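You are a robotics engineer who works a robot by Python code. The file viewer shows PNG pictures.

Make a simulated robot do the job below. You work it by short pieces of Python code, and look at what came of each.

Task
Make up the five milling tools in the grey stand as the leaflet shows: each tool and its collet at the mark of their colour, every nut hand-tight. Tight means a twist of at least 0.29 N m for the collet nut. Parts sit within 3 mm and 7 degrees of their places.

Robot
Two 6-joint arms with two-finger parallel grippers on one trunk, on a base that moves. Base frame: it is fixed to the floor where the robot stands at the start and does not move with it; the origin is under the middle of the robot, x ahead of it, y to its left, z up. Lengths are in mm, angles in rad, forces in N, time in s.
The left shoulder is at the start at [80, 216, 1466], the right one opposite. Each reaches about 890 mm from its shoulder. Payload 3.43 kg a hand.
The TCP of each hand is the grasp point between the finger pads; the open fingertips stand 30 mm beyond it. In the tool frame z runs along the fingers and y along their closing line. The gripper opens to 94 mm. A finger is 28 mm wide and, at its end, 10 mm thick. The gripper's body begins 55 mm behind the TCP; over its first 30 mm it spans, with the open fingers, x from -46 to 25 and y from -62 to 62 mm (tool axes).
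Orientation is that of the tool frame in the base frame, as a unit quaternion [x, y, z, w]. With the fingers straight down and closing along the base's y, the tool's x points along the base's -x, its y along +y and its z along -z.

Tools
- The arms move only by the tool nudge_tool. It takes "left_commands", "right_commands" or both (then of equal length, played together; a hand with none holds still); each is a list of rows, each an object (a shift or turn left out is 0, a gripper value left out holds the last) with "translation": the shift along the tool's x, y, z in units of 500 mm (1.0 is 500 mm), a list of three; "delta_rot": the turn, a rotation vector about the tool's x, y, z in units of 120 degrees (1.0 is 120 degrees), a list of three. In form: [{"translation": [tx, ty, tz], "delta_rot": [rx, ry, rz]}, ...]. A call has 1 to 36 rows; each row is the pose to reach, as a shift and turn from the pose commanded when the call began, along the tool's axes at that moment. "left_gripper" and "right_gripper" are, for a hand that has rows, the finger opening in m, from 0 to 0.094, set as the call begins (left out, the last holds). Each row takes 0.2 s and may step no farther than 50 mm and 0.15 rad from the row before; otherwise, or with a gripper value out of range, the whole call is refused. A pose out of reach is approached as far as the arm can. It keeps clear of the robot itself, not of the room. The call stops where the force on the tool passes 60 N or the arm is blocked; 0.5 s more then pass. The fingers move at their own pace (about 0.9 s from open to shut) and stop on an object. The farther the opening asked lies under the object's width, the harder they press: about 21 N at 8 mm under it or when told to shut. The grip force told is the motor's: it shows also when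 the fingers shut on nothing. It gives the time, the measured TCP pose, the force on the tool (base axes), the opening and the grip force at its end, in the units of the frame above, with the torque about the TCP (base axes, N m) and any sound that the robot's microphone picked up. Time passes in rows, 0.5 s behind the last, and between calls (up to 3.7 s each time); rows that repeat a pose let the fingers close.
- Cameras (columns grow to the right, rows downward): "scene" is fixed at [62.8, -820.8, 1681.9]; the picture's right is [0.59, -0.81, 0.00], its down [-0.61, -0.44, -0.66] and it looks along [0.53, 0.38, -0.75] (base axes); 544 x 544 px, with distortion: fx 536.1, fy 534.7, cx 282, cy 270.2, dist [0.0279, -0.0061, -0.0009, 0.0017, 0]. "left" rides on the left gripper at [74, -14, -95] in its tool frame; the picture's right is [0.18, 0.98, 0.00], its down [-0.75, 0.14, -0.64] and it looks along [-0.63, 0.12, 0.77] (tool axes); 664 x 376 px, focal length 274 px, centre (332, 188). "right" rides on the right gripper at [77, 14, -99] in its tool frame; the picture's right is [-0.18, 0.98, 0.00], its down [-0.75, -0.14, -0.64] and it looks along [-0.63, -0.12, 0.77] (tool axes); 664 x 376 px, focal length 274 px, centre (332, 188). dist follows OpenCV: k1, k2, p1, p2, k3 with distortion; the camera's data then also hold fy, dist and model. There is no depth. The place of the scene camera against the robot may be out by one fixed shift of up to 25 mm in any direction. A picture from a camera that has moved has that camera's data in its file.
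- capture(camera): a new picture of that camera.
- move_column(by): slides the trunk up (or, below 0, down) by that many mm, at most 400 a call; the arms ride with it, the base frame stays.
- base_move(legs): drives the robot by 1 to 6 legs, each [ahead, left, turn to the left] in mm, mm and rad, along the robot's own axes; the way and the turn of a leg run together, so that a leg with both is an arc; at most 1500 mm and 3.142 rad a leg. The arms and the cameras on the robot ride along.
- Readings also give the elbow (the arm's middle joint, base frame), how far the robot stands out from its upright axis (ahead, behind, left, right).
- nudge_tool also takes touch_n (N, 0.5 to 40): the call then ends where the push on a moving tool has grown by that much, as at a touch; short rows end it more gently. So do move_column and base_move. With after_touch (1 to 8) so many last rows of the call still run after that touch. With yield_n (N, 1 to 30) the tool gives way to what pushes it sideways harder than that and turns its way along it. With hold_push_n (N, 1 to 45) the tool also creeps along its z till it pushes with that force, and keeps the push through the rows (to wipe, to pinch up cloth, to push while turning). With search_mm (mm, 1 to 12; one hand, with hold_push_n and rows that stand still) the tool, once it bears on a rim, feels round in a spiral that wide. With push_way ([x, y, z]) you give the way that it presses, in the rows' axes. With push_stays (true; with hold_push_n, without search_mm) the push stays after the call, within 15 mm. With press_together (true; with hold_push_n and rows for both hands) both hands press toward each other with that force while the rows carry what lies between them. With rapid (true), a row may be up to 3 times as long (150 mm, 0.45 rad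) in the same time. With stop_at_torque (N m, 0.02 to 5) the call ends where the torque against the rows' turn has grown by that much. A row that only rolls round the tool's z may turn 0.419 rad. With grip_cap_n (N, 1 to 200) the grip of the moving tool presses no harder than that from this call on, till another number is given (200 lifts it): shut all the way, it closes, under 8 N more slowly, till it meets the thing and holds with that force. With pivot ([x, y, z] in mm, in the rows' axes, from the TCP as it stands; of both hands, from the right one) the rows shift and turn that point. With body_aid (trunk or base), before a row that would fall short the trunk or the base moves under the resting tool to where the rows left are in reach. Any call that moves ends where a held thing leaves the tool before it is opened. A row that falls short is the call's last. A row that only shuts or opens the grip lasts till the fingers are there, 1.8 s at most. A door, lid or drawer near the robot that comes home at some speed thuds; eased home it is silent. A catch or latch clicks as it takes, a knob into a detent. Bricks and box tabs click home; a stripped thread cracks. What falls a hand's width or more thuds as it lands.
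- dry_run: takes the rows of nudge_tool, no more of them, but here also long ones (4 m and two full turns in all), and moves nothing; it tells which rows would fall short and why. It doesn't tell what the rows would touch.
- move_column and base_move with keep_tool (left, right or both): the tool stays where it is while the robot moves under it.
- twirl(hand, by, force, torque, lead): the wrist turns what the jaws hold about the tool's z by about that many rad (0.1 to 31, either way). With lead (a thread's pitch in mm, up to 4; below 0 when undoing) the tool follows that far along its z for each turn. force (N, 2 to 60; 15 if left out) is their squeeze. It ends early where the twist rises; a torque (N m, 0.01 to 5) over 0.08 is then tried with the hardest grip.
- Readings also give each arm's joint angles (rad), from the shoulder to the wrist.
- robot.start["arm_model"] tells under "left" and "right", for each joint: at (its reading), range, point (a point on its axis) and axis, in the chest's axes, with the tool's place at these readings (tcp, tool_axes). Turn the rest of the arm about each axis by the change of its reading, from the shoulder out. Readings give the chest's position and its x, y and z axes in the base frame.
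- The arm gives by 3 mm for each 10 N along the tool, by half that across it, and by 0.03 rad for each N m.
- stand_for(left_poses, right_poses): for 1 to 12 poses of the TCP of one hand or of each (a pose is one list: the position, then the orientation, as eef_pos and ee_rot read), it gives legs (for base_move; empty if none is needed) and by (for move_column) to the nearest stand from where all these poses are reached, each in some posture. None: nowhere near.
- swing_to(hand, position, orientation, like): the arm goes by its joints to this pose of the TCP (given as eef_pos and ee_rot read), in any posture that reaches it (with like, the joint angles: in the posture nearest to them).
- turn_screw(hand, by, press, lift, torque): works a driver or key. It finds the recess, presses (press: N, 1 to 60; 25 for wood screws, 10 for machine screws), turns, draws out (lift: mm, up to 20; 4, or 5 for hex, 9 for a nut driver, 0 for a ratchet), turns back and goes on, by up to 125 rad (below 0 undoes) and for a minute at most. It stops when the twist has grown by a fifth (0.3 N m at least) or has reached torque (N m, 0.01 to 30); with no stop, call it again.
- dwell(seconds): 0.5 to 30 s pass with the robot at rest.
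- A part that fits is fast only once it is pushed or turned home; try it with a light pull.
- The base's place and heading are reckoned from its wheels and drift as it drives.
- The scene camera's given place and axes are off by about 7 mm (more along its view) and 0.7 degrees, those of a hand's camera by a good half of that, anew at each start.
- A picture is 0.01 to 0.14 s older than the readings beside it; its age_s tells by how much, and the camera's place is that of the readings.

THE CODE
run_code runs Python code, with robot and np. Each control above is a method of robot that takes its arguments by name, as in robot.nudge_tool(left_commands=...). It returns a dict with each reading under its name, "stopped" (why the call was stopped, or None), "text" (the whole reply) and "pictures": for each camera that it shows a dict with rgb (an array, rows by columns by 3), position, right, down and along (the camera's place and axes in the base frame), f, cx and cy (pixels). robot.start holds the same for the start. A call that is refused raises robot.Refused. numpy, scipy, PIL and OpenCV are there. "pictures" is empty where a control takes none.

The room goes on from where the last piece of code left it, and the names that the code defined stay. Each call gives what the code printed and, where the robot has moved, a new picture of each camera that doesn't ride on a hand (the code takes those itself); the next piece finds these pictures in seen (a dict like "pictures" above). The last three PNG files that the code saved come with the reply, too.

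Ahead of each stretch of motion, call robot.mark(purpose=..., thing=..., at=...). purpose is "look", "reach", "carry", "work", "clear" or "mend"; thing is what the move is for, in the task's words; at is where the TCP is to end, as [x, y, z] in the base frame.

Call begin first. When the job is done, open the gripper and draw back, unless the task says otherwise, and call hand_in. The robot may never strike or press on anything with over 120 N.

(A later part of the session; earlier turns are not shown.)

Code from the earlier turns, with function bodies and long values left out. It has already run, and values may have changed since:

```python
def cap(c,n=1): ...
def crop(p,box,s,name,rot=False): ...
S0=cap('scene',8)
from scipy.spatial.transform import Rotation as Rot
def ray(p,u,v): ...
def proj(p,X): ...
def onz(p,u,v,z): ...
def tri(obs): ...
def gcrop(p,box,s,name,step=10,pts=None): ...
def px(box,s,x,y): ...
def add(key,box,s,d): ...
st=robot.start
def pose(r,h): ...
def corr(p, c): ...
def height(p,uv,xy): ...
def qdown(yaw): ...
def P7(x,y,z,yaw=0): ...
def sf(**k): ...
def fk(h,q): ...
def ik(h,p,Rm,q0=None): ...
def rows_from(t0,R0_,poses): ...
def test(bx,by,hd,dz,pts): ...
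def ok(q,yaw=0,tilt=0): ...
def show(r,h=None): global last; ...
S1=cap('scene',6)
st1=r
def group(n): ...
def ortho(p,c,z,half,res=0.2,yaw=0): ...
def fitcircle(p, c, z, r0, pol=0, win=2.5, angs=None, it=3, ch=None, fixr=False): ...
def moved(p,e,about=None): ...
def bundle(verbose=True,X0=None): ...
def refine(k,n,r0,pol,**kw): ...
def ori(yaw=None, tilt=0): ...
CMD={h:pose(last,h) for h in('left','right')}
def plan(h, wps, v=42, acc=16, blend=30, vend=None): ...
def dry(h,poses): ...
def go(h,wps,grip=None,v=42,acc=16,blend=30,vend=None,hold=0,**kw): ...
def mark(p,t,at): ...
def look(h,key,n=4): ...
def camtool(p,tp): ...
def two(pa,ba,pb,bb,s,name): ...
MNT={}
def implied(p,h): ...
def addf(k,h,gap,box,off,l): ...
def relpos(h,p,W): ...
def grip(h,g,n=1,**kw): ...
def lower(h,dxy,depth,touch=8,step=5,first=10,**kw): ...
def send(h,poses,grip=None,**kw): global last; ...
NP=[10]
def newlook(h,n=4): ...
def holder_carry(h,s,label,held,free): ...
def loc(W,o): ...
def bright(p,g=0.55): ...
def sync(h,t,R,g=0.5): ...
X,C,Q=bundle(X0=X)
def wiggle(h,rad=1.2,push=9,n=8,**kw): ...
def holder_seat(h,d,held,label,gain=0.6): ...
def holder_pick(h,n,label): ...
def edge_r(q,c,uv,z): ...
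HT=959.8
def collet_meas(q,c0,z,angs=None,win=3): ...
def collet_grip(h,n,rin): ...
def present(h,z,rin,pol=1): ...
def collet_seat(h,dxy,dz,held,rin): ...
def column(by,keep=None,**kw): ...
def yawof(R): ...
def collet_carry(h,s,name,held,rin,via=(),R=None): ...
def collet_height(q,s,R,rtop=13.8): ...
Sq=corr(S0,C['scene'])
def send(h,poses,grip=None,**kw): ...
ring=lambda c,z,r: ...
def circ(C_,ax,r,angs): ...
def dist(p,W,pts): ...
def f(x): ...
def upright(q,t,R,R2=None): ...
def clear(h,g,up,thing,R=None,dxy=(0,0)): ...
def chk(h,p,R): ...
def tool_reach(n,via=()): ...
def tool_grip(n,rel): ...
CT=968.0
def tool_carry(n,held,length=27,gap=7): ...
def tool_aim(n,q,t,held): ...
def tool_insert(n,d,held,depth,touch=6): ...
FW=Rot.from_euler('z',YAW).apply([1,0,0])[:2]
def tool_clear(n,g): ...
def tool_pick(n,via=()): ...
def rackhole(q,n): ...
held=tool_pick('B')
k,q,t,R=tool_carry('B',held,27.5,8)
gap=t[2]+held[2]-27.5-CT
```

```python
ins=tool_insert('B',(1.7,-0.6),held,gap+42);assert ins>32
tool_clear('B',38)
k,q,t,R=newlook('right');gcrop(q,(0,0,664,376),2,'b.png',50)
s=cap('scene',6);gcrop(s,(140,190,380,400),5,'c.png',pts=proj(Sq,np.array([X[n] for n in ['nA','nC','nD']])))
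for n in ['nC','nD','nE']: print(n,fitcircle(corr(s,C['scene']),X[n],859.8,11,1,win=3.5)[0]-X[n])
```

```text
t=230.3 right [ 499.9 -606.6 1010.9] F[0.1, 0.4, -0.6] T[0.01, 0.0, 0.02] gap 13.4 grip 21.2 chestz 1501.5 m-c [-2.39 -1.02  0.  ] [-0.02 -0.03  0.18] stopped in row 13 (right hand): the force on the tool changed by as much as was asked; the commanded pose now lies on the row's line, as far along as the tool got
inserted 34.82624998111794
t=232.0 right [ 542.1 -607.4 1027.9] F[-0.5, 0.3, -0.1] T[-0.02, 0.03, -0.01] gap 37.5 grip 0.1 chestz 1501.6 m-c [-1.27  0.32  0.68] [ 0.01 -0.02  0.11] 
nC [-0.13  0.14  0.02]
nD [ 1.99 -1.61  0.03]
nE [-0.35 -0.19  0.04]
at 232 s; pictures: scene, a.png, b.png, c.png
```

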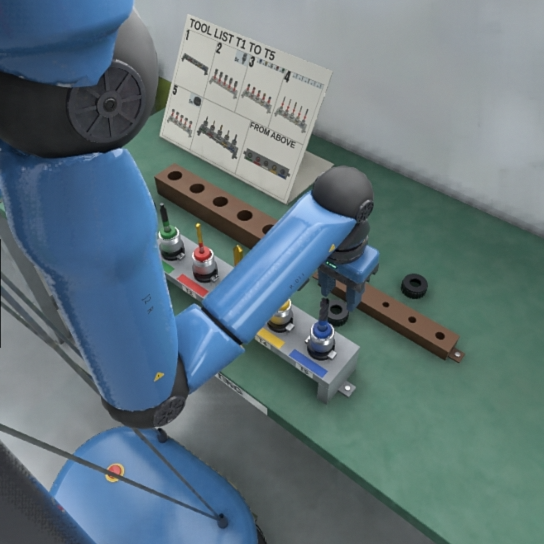

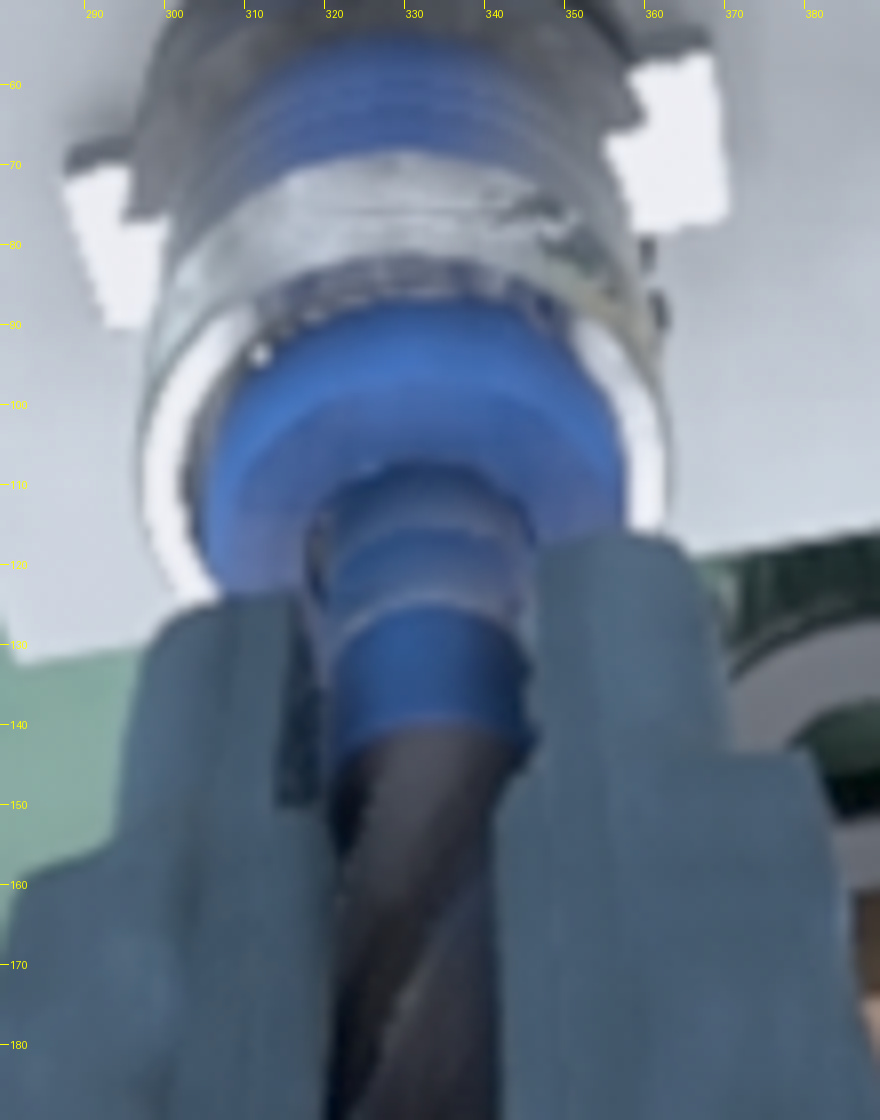

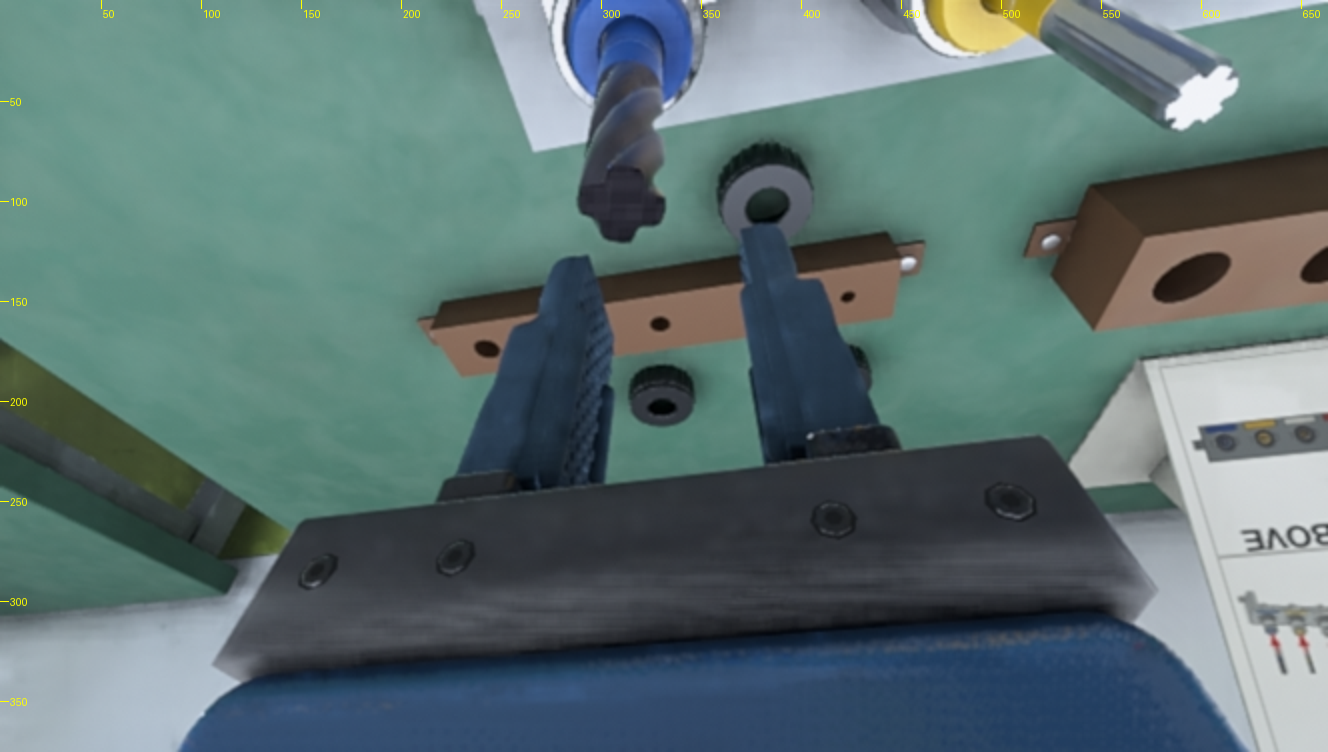

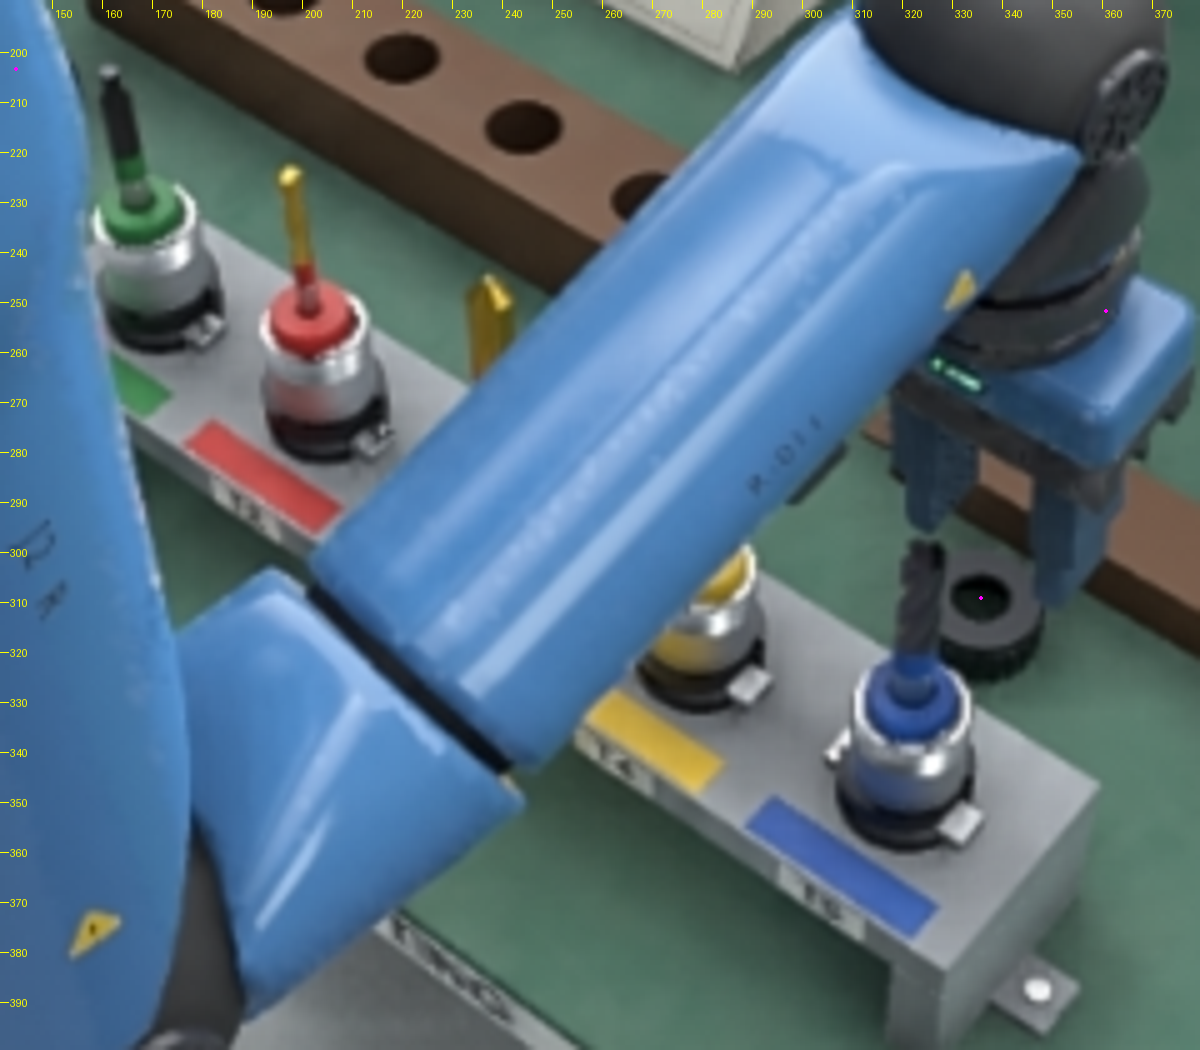

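```python
import itertools
def box_pts(t,R,w=21,hh=21,dpt=24):
    c=corr(dict(position=MNT['right'][0],right=MNT['right'][1][:,0],down=MNT['right'][1][:,1],along=MNT['right'][1][:,2]),C['right'])
    P_=[c['position']+a*w*c['right']+b*hh*c['down']-e*dpt*c['along'] for a,b,e in itertools.product((-1,1),(-1,1),(0,1))]
    return t+R.apply(np.array(P_))
t1,R1_=pose(st1,'right');t0_,R0_=pose(st,'right')
gcrop(bright(S1,.7),(330,270,450,380),9,'a.png',pts=proj(Sq,box_pts(t1,R1_)))
gcrop(bright(S0,.7),(55,250,175,360),9,'b.png',pts=proj(Sq,box_pts(t0_,R0_)))
kk,ql,tl,Rl=newlook('left',6)
c=fitcircle(ql,X['nB'],859.8,11.8,1,win=3.5);print(c,c[0]-tl)
print('top face',fitcircle(ql,c[0],859.8,24,0,win=1.5))
gcrop(bright(ql,.6),(170,50,380,180),6,'c.png',pts=proj(ql,np.vstack([ring(c[0],855.8,11.8),ring(c[0],838,25.5)])))
```

```text
(array([577.07,  27.44, 859.8 ]), np.float64(11.84704821077217), 0.08020470430433058, 72) [ -2.92  -0.88 -84.95]
top face (array([577.4 ,  27.49, 859.8 ]), np.float64(23.199381404533593), 0.16210733878505934, 64)
at 232 s; pictures: a.png, b.png, c.png
```

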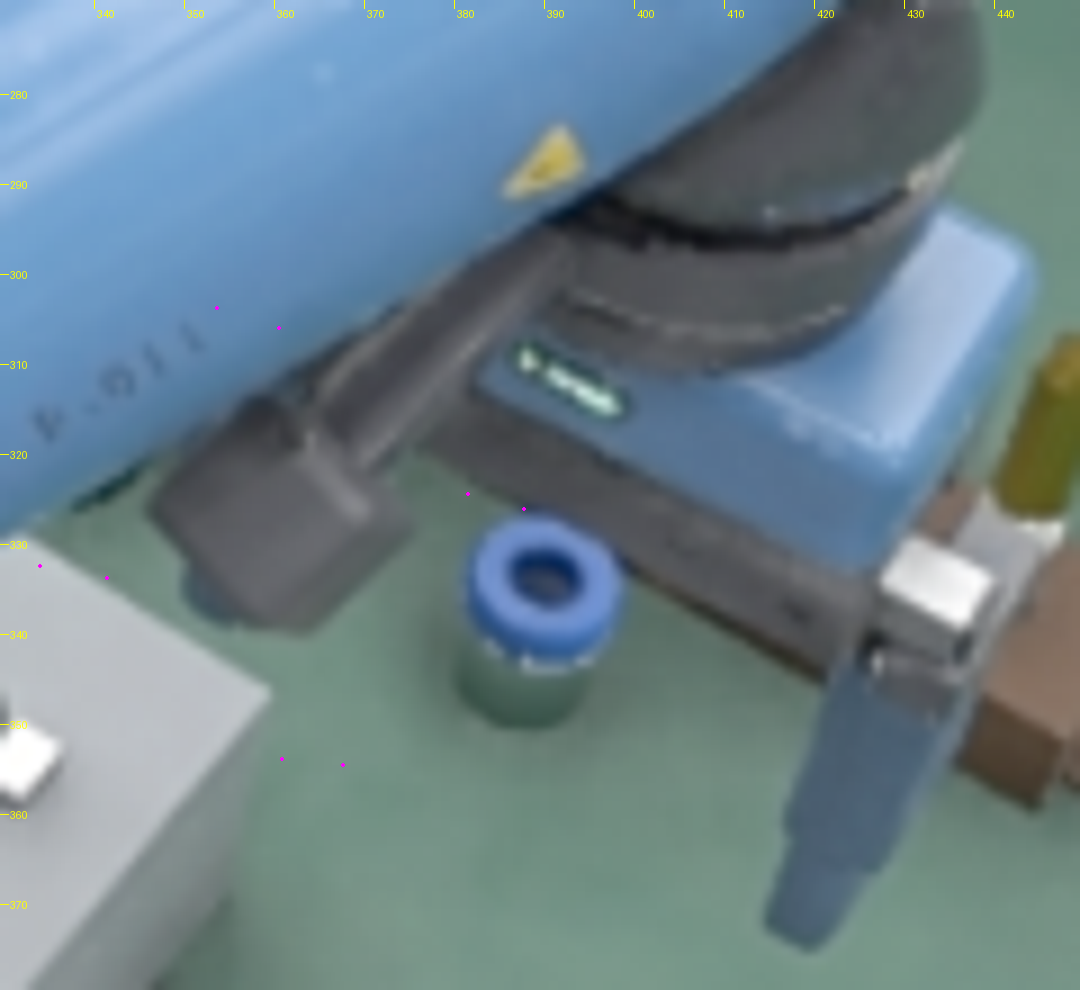

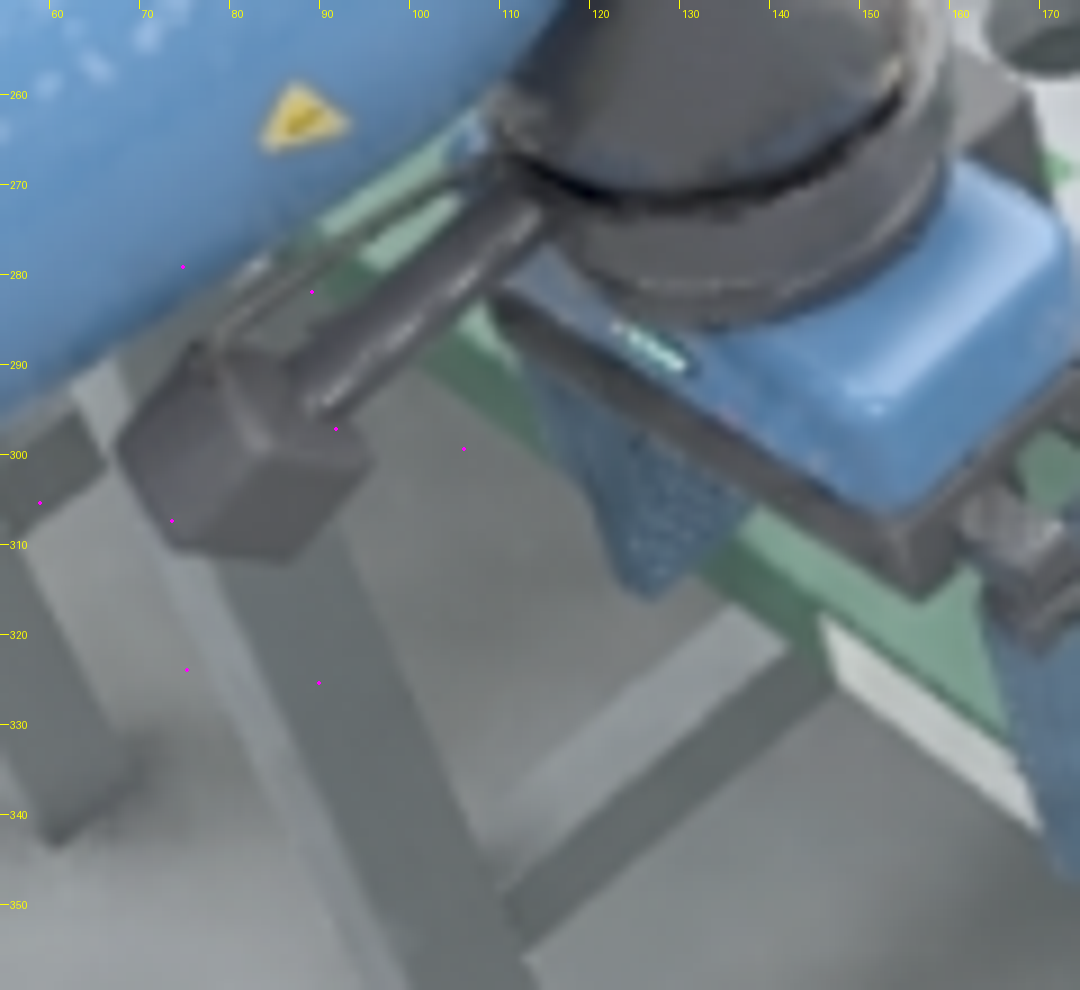

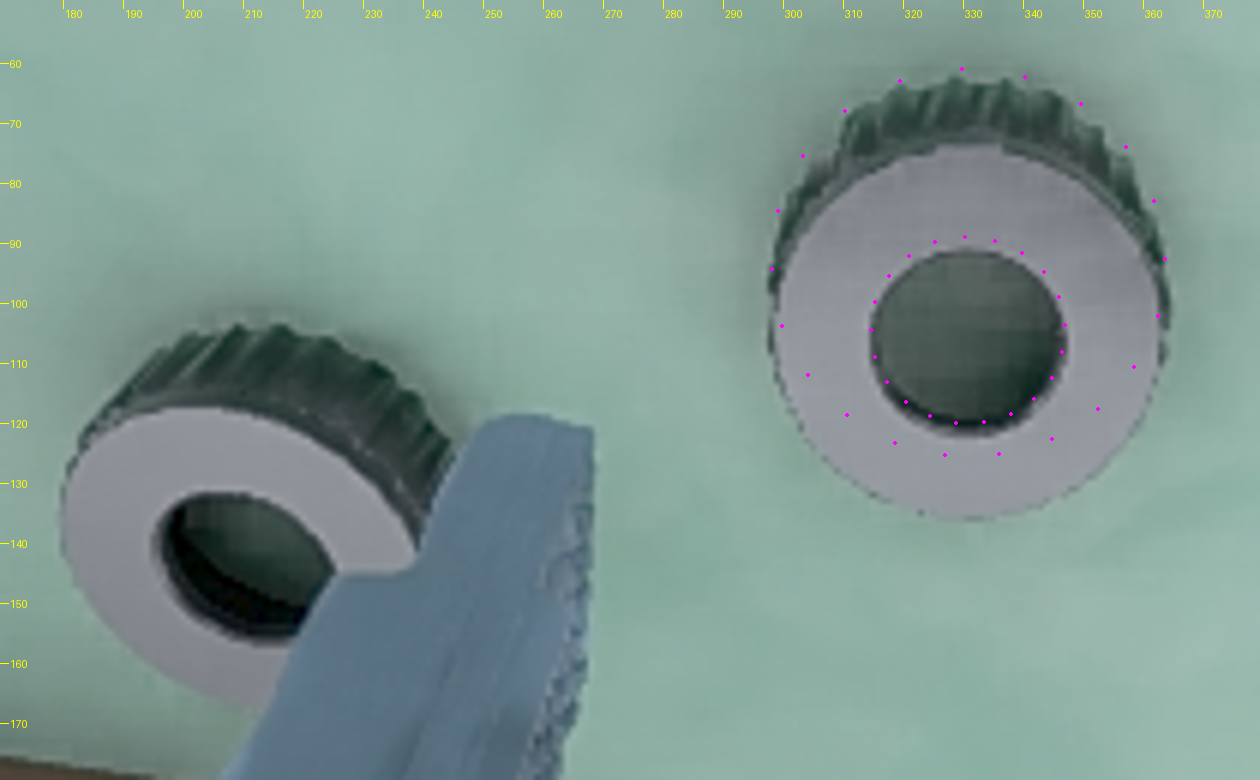

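```python
NT=859.8
def nut_fit(q,c0,z,win=3.5):
    c=fitcircle(q,c0,z,11.8,1,win=win);return c
def nut_hover(h,n,label,R,via,z=897,g=68):
    p=np.r_[X[n][:2],z];mark('reach','collet nut for '+label,[p[0],p[1],878])
    go(h,list(via)+[(p,R)],grip=g,blend=36,vend=11)
    k,q,t,R_=newlook(h);sync(h,t,R_,.5)
    c=nut_fit(q,X[n],NT,4.5);rel=c[0]-t;print('rel',rel,c[1:]);gcrop(q,(240,70,430,240),5,'a.png',pts=proj(q,ring(c[0],NT,c[1])))
    assert abs(c[1]-11.8)<.5 and c[2]<.25 and np.linalg.norm(rel[:2])<7
    return rel
RC=ori(np.radians(6))
rel=nut_hover('right','nC','T5',RC,[([*X['nC'][:2],1015],RC)])
```

```text
t=234.1 right [ 619.  -572.7  899.5] F[0.0, 0.3, 0.1] T[0.0, 0.0, 0.0] gap 67.5 grip 0.0 chestz 1501.6 m-c [ 1.34 -3.56  2.5 ] [ 0.13 -0.34 -0.04] 
rel [ -0.94   1.84 -39.17] (np.float64(11.89076354741117), 0.08335372941253194, 72)
at 234 s; pictures: scene, a.png
```

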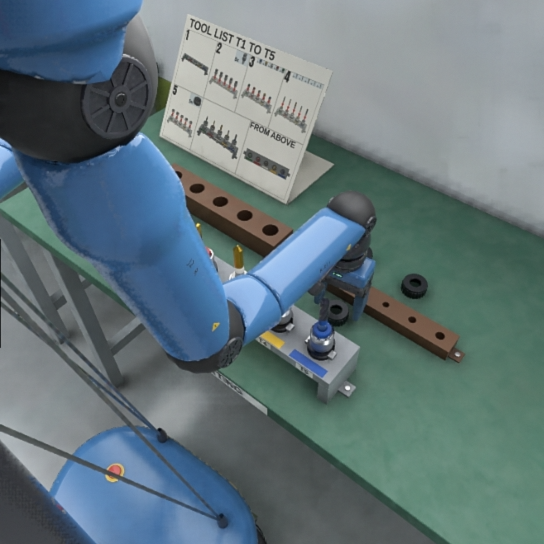

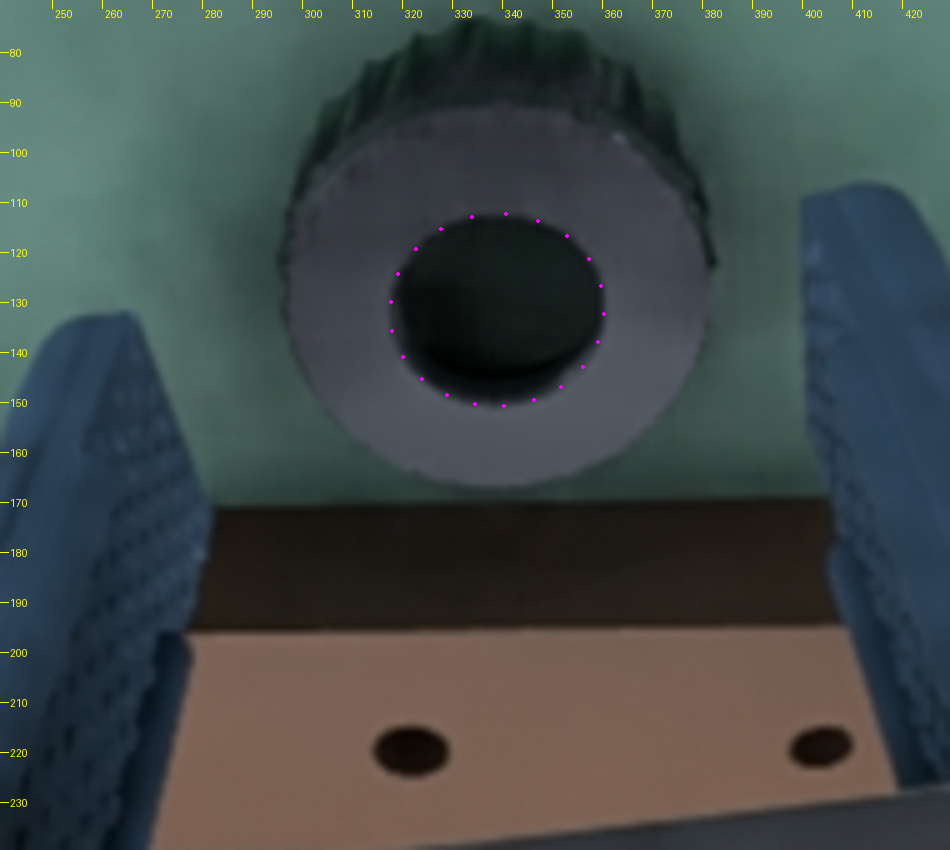

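```python
def nut_grip(h,rel,above=16):
    p0,R=CMD[h];e=p0+[rel[0],rel[1],rel[2]+above]
    go(h,[(e,None)],v=12,acc=7,vend=5)
    r=grip(h,36);assert 44<r[h+'_finger_gap']<53
    k,q,t,R_=newlook(h,6);sync(h,t,R_,.3)
    c=nut_fit(q,t,NT);held=c[0]-t;print('held',held,c[1:]);gcrop(bright(q,.7),(250,70,420,230),6,'c.png',pts=proj(q,ring(c[0],NT,c[1])))
    return R_.inv().apply(held)
HN=nut_grip('right',rel);print('in tool axes',HN)
qh=Q['R'+str(NP[0]-1)];cc=nut_fit(qh,X['nC'],NT)[0]
o,dd=ray(qh,339,144.5);tt=(np.linalg.norm(cc[:2]-o[:2])+11.8)/np.linalg.norm(dd[:2]);print('plate',NT-(o+tt*dd)[2])
```

```text
t=235.3 right [ 617.2 -568.4  874.7] F[1.2, -0.3, 0.3] T[0.0, 0.02, 0.01] gap 67.5 grip 0.0 chestz 1501.6 m-c [ 0.28 -0.61 -0.11] [ 0.15 -0.13 -0.  ] 
t=236.0 right [ 617.4 -568.3  874.3] F[0.5, 0.9, -0.4] T[0.0, -0.01, 0.0] gap 46.5 grip 21.2 chestz 1501.5 m-c [ 0.48 -0.51 -0.51] [ 0.03 -0.02 -0.  ] 
held [ -1.07  -0.1  -14.16] (np.float64(11.570948038362445), 0.18114458107910725, 72)
in tool axes [ 1.13  0.03 14.15]
plate 6.659316184541922
at 236 s; pictures: scene, c.png
```

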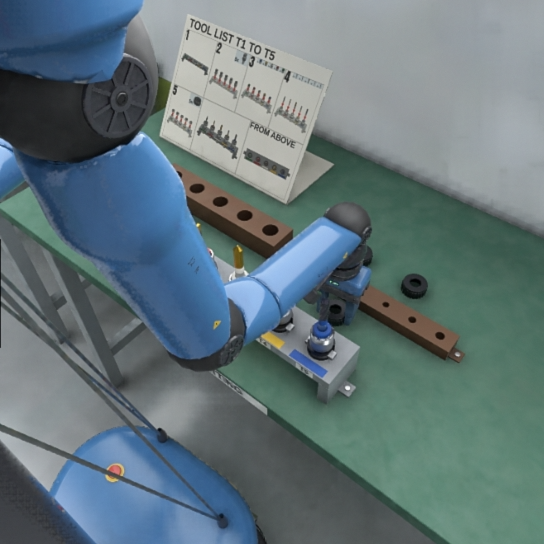

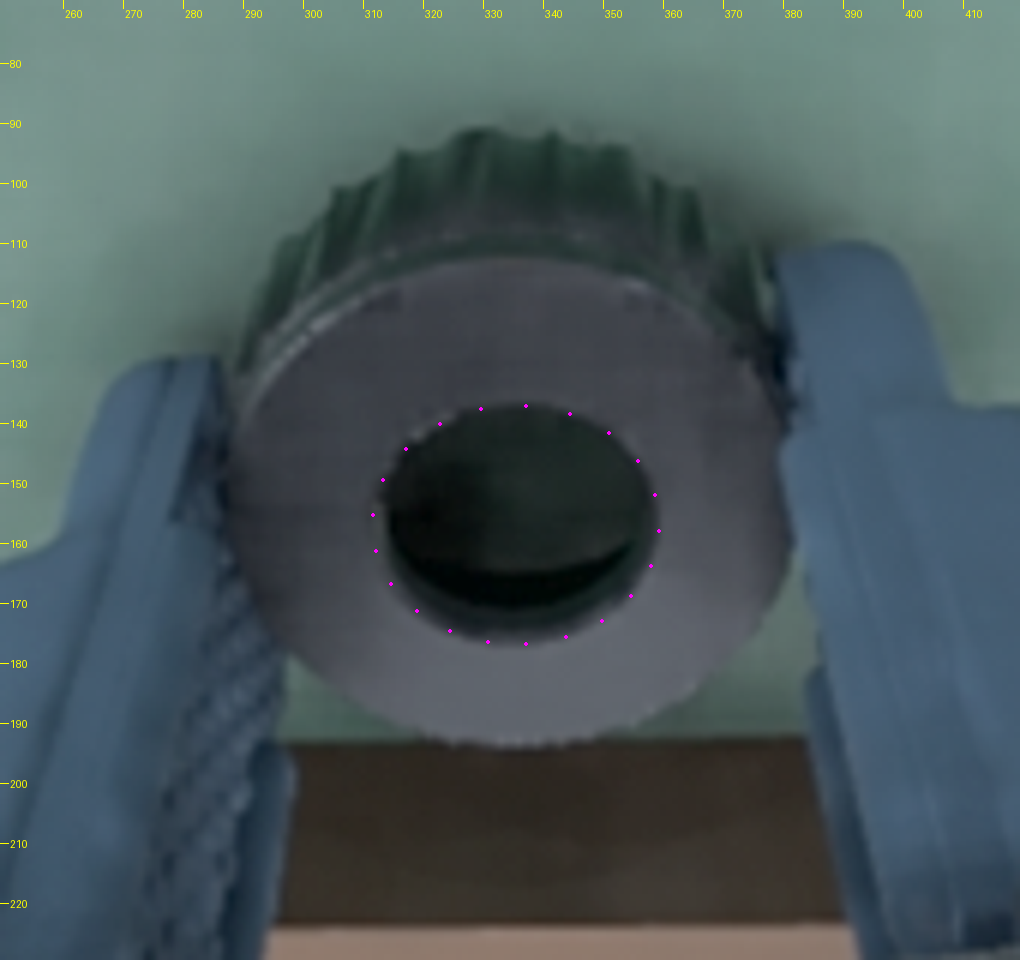

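```python
TOP=dict(s1=1030.5,s2=1033.5,s3=1041,s4=1031,s5=1036)
def nutpose(h,xy,ztop,HN,yaw,s):
    # pose that puts the nut's hole at xy, leaning just enough for the wrist
    ztcp=ztop+HN[2];lim=last['chest position'][2]-474
    tl=np.radians(max(0,(ztcp-lim)/5.0));R=ori(yaw,tl)
    return np.r_[xy,ztop]-R.apply(HN),R
def nut_carry(h,s,label,HN,yaw,via):
    zt=TOP[s]+33;e,R=nutpose(h,X[s][:2],zt,HN,yaw,s);mark('carry','collet nut for '+label,[*X[s][:2],982+HN[2]])
    e2=e+np.r_[55*FW,1]
    go(h,list(via)+[(e2,R),(e,R)],blend=30,hold=1,acc=13)
    k,q,t,R=newlook(h,6);sync(h,t,R,.4)
    az=np.degrees(np.arctan2(*(q['position'][:2]-X[s][:2])[::-1]))
    co=fitcircle(q,X[s],HT,18.8,-1,angs=az+np.arange(-110,111,4),win=3.5,fixr=True)
    c2=fitcircle(q,co[0],CT,13.85,0,angs=az+np.arange(-110,111,4),win=1.8,fixr=True)
    pn=t+R.apply(HN);print('holder',co[0]-X[s],co[2:],'collet',c2[0]-X[s],c2[2:],'nut',pn,'corr',co[0][:2]-pn[:2],c2[0][:2]-pn[:2])
    gcrop(bright(q,.7),(260,10,410,200),6,'a.png',pts=proj(q,np.vstack([ring(co[0],HT,18.8),ring(c2[0],CT,13.85),[np.r_[c2[0][:2],TOP[s]]]])))
    return (co[0][:2]+c2[0][:2])/2-pn[:2],pn
p0=CMD['right'][0].copy();yC=np.radians(3)
d,pn=nut_carry('right','s5','T5',HN,yC,[(np.r_[p0[:2],1020],RC)])
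```

```text
t=238.9 right [ 498.4 -604.8 1081.9] F[0.0, 0.9, -2.5] T[-0.03, 0.01, -0.01] gap 46.5 grip 21.2 chestz 1501.5 m-c [ 0.63  1.51 -1.2 ] [-0.05  0.11 -0.13] 
holder [ 1.62 -1.08 52.33] (0.08203254874966781, 46) collet [ 1.45  0.03 60.53] (0.10837543379577319, 50) nut [ 501.01 -605.61 1069.45] corr [ 0.   -1.67] [-0.16 -0.56]
at 239 s; pictures: scene, a.png
```

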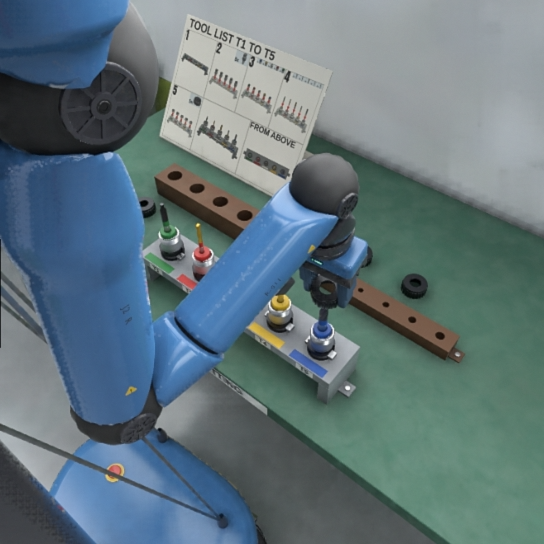

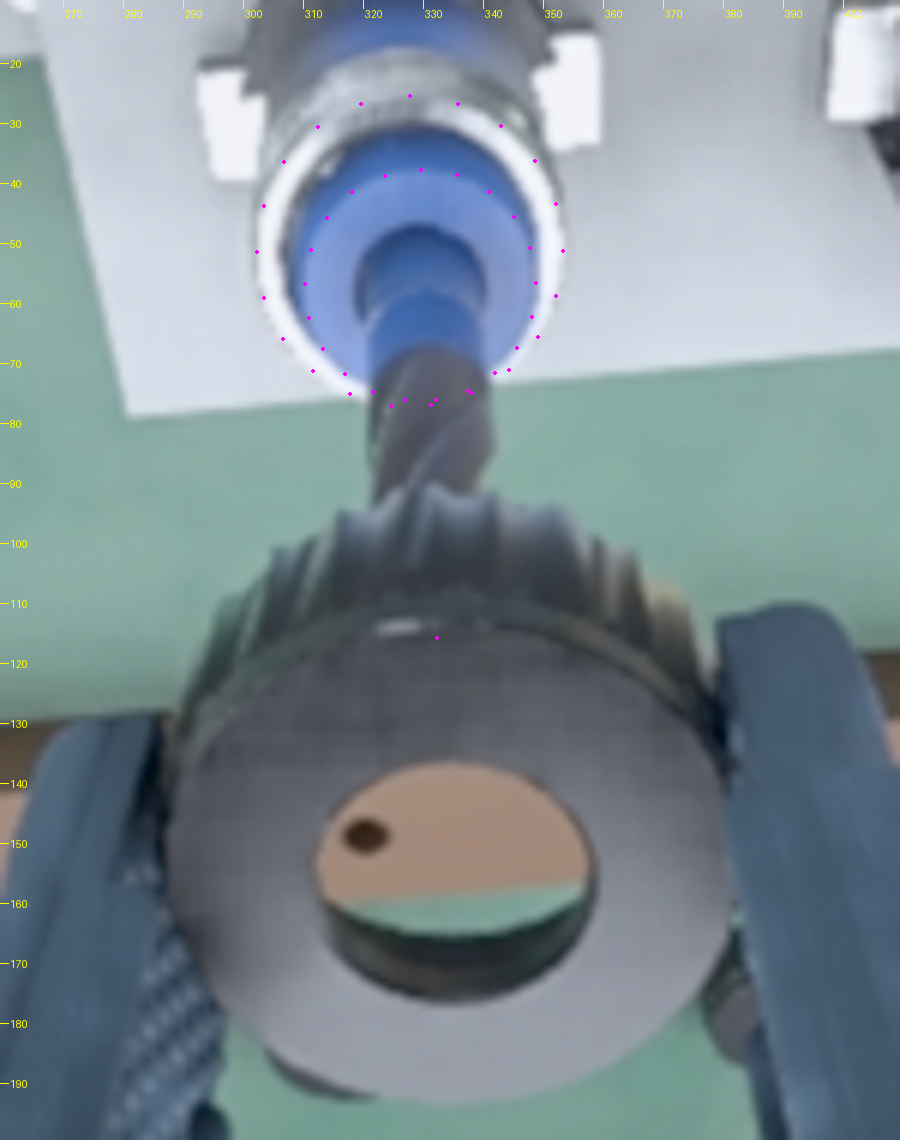

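```python
def nut_down(h,s,d,pn,HN,yaw,zend=988,**kw):
    pc=CMD[h][0]+CMD[h][1].apply(HN);dz=pc[2]-pn[2];xy=pc[:2]+d
    L=pn[2]-zend;steps=np.array([5,9,12,13,13,12,10,7,4.]);steps*=L/steps.sum();ps=[]
    for z in pn[2]-np.cumsum(steps): ps.append(nutpose(h,xy,z+dz,HN,yaw,s))
    ps.append(ps[-1]);tx=dry(h,ps);assert 'every row' in tx,tx
    r=send(h,ps,**kw)
    return nut_look(h,s,HN)
def nut_look(h,s,HN):
    k,q,t,R=newlook(h,6);sync(h,t,R,.4)
    az=np.degrees(np.arctan2(*(q['position'][:2]-X[s][:2])[::-1]))
    cf=fitcircle(q,X[s],907.5,23,1,angs=np.arange(-42,43,3)+az,fixr=True,win=4)
    pn=t+R.apply(HN);cn=fitcircle(q,pn,pn[2],23.2,0,win=1.5,angs=az+np.r_[np.arange(-50,51,4),np.arange(130,231,4)])
    print('flange',cf[0]-X[s],cf[2:],'nut',cn[0]-t,cn[1:],'top z',pn[2],'flange-nut',cf[0][:2]-cn[0][:2],'flange-tcp',cf[0][:2]-t[:2],'tilt',np.degrees(R.apply([0,0,-1])[:2]))
    gcrop(bright(q,.7),(260,40,410,220),6,'a.png',pts=proj(q,np.vstack([ring(cf[0],907.5,23),ring(cn[0],pn[2],cn[1])])))
    return cf[0][:2]-cn[0][:2],cf[0][:2]-t[:2],pn
d1,d2,pn=nut_down('right','s5',d,pn,HN,yC)
```

```text
t=240.9 right [ 501.4 -608.2 1002.5] F[0.2, 0.0, -1.3] T[-0.02, 0.02, -0.04] gap 46.5 grip 20.9 chestz 1501.6 m-c [ 0.31 -1.15  0.62] [-0.12  0.11 -0.14] 
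flange [-1.69 -0.33  0.03] (0.0668339285095243, 29) nut [ -1.2   -0.29 -14.15] (np.float64(22.889846598385937), 0.19573887118637323, 42) top z 988.1560841450284 flange-nut [-0.59  0.74] flange-tcp [-1.78  0.45] tilt [0.07 0.02]
at 241 s; pictures: scene, a.png
```

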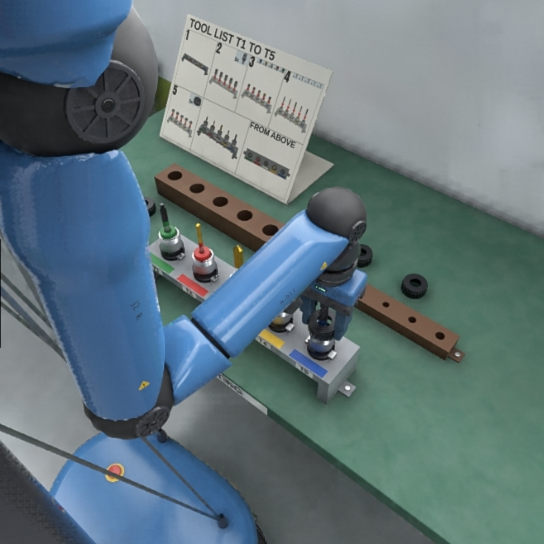

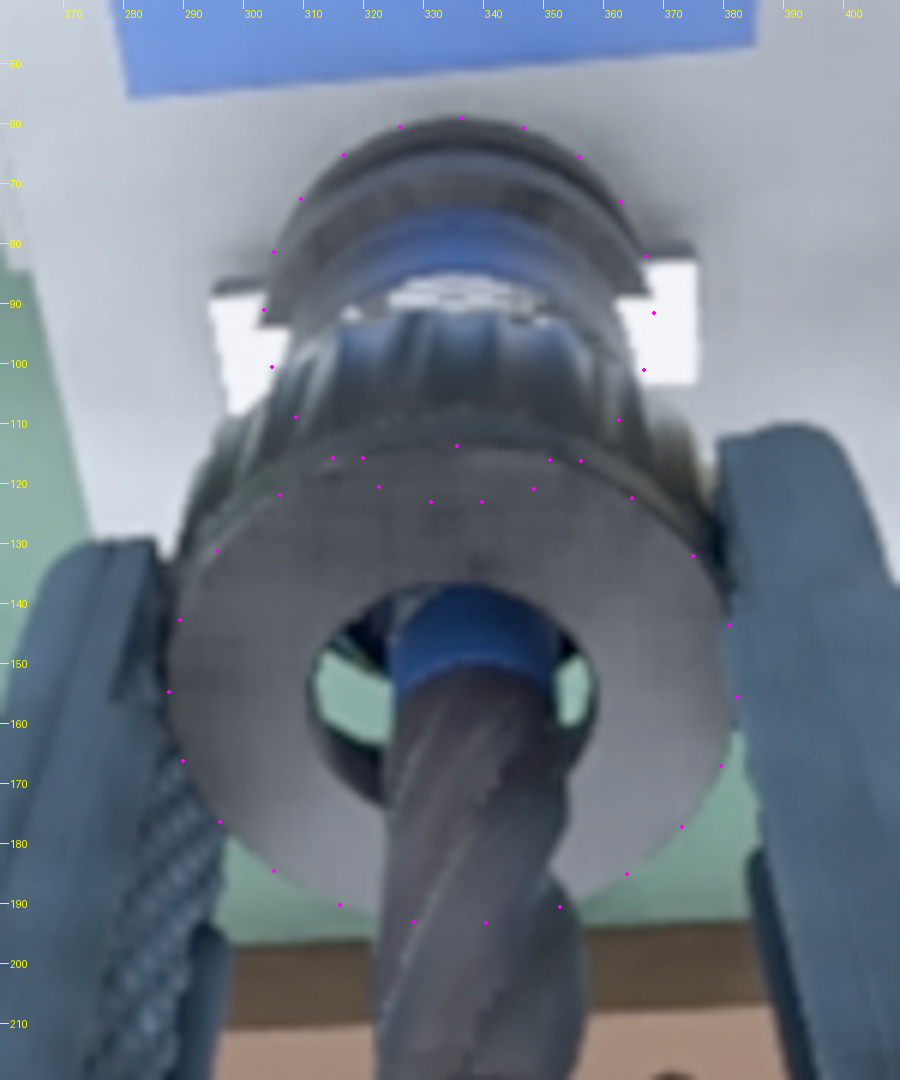

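```python
r=lower('right',(-1.3,0.6),18,touch=6,step=3,first=3)
d1,d2,pn=nut_look('right','s5',HN)
```

```text
t=242.2 right [ 499.9 -607.1  995.6] F[0.4, 0.7, -2.2] T[0.03, -0.02, 0.02] gap 46.5 grip 21.4 chestz 1502.0 m-c [ 0.76 -0.68  0.  ] [-0.11  0.08 -0.08] stopped in row 4 (right hand): the force on the tool changed by as much as was asked; the commanded pose now lies on the row's line, as far along as the tool got
flange [0.16 1.15 0.03] (0.04940341932604042, 29) nut [ -1.21  -0.34 -14.15] (np.float64(22.921946413919272), 0.15299210815798148, 43) top z 981.5522589540666 flange-nut [ 0.27 -1.09] flange-tcp [-0.93 -1.43] tilt [0.01 0.12]
at 242 s; pictures: scene, a.png
```

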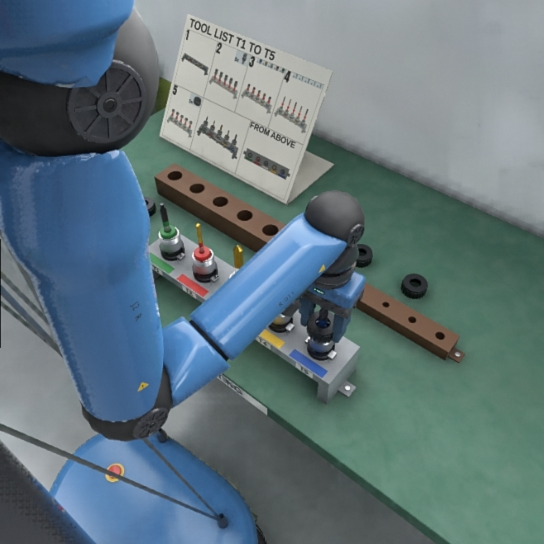

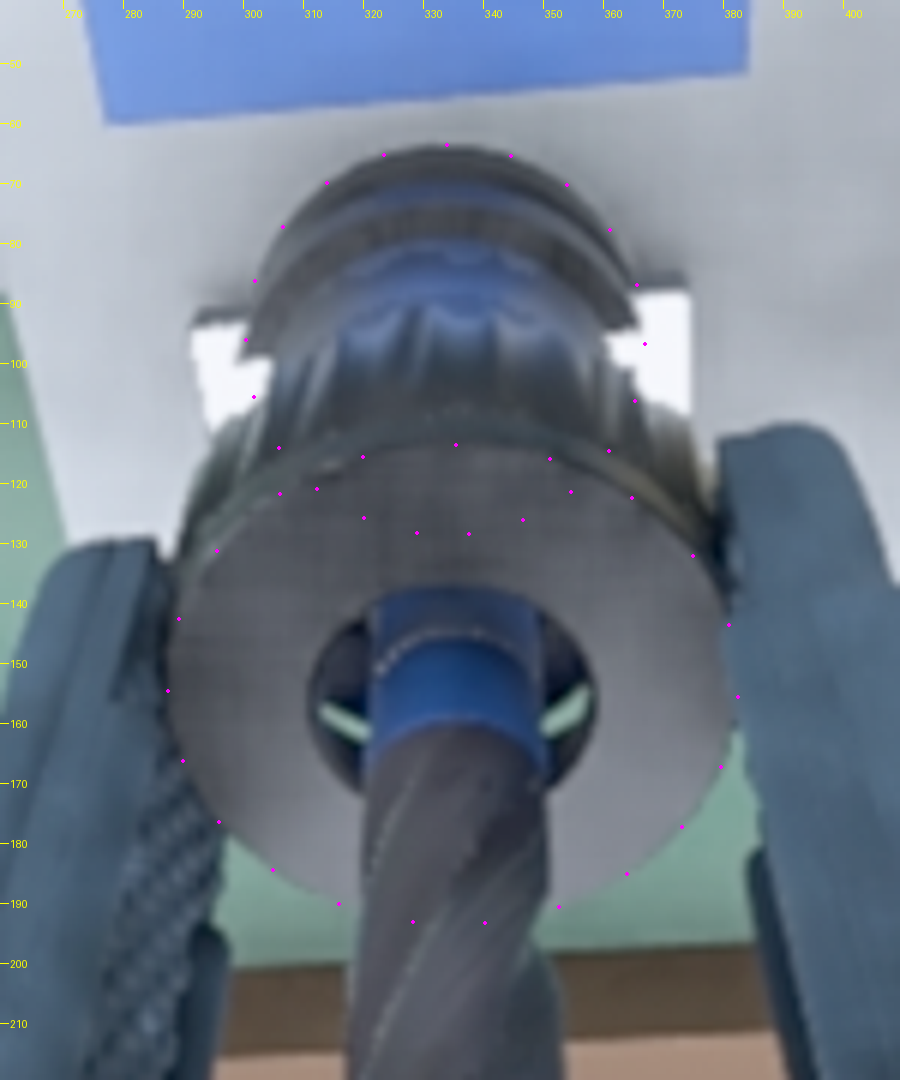

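```python
print([l for l in last['text'].split('\n') if 'allow' in l])
mark('work','collet nut at T5',CMD['right'][0]+[-0.4,-1,-2])
p0,R=CMD['right'];e=p0+[-0.3,-0.8,0]
ps=[(e,R),(e,R)]+[(e,R*Rot.from_euler('z',a)) for a in (0.15,0.45,0.8,1.15,1.45,1.57)]
print(dry('right',ps))
r=send('right',ps,hold_push_n=6,stop_at_torque=0.15)
def nut_state(h,s,HN):
    k,q,t,R=newlook(h,6);sync(h,t,R,.4)
    gcrop(bright(q,.7),(240,30,430,230),5,'a.png');print('tcp',t,'yaw',yawof(R),'tilt',np.degrees(R.apply([0,0,-1])[:2]));return k,q,t,R
k,q,t,R=nut_state('right','s5',HN)
s=cap('scene',6);gcrop(bright(s,.7),(270,270,380,380),9,'b.png')
```

```text
["right joints allow a turn about the tool's z of: [3.142, -2.618]"]
every row is in reach
t=244.3 right [ 497.7 -608.2  993.7] F[-5.1, -4.2, 6.3] T[-0.15, 0.16, 0.03] gap 46.5 grip 20.8 chestz 1502.1 m-c [0. 0. 0.] [-0.28  0.46  0.03] 
tcp [ 498.22 -608.56  993.44] yaw -87.07461420822885 tilt [0.48 0.26]
at 244 s; pictures: scene, a.png, b.png
```

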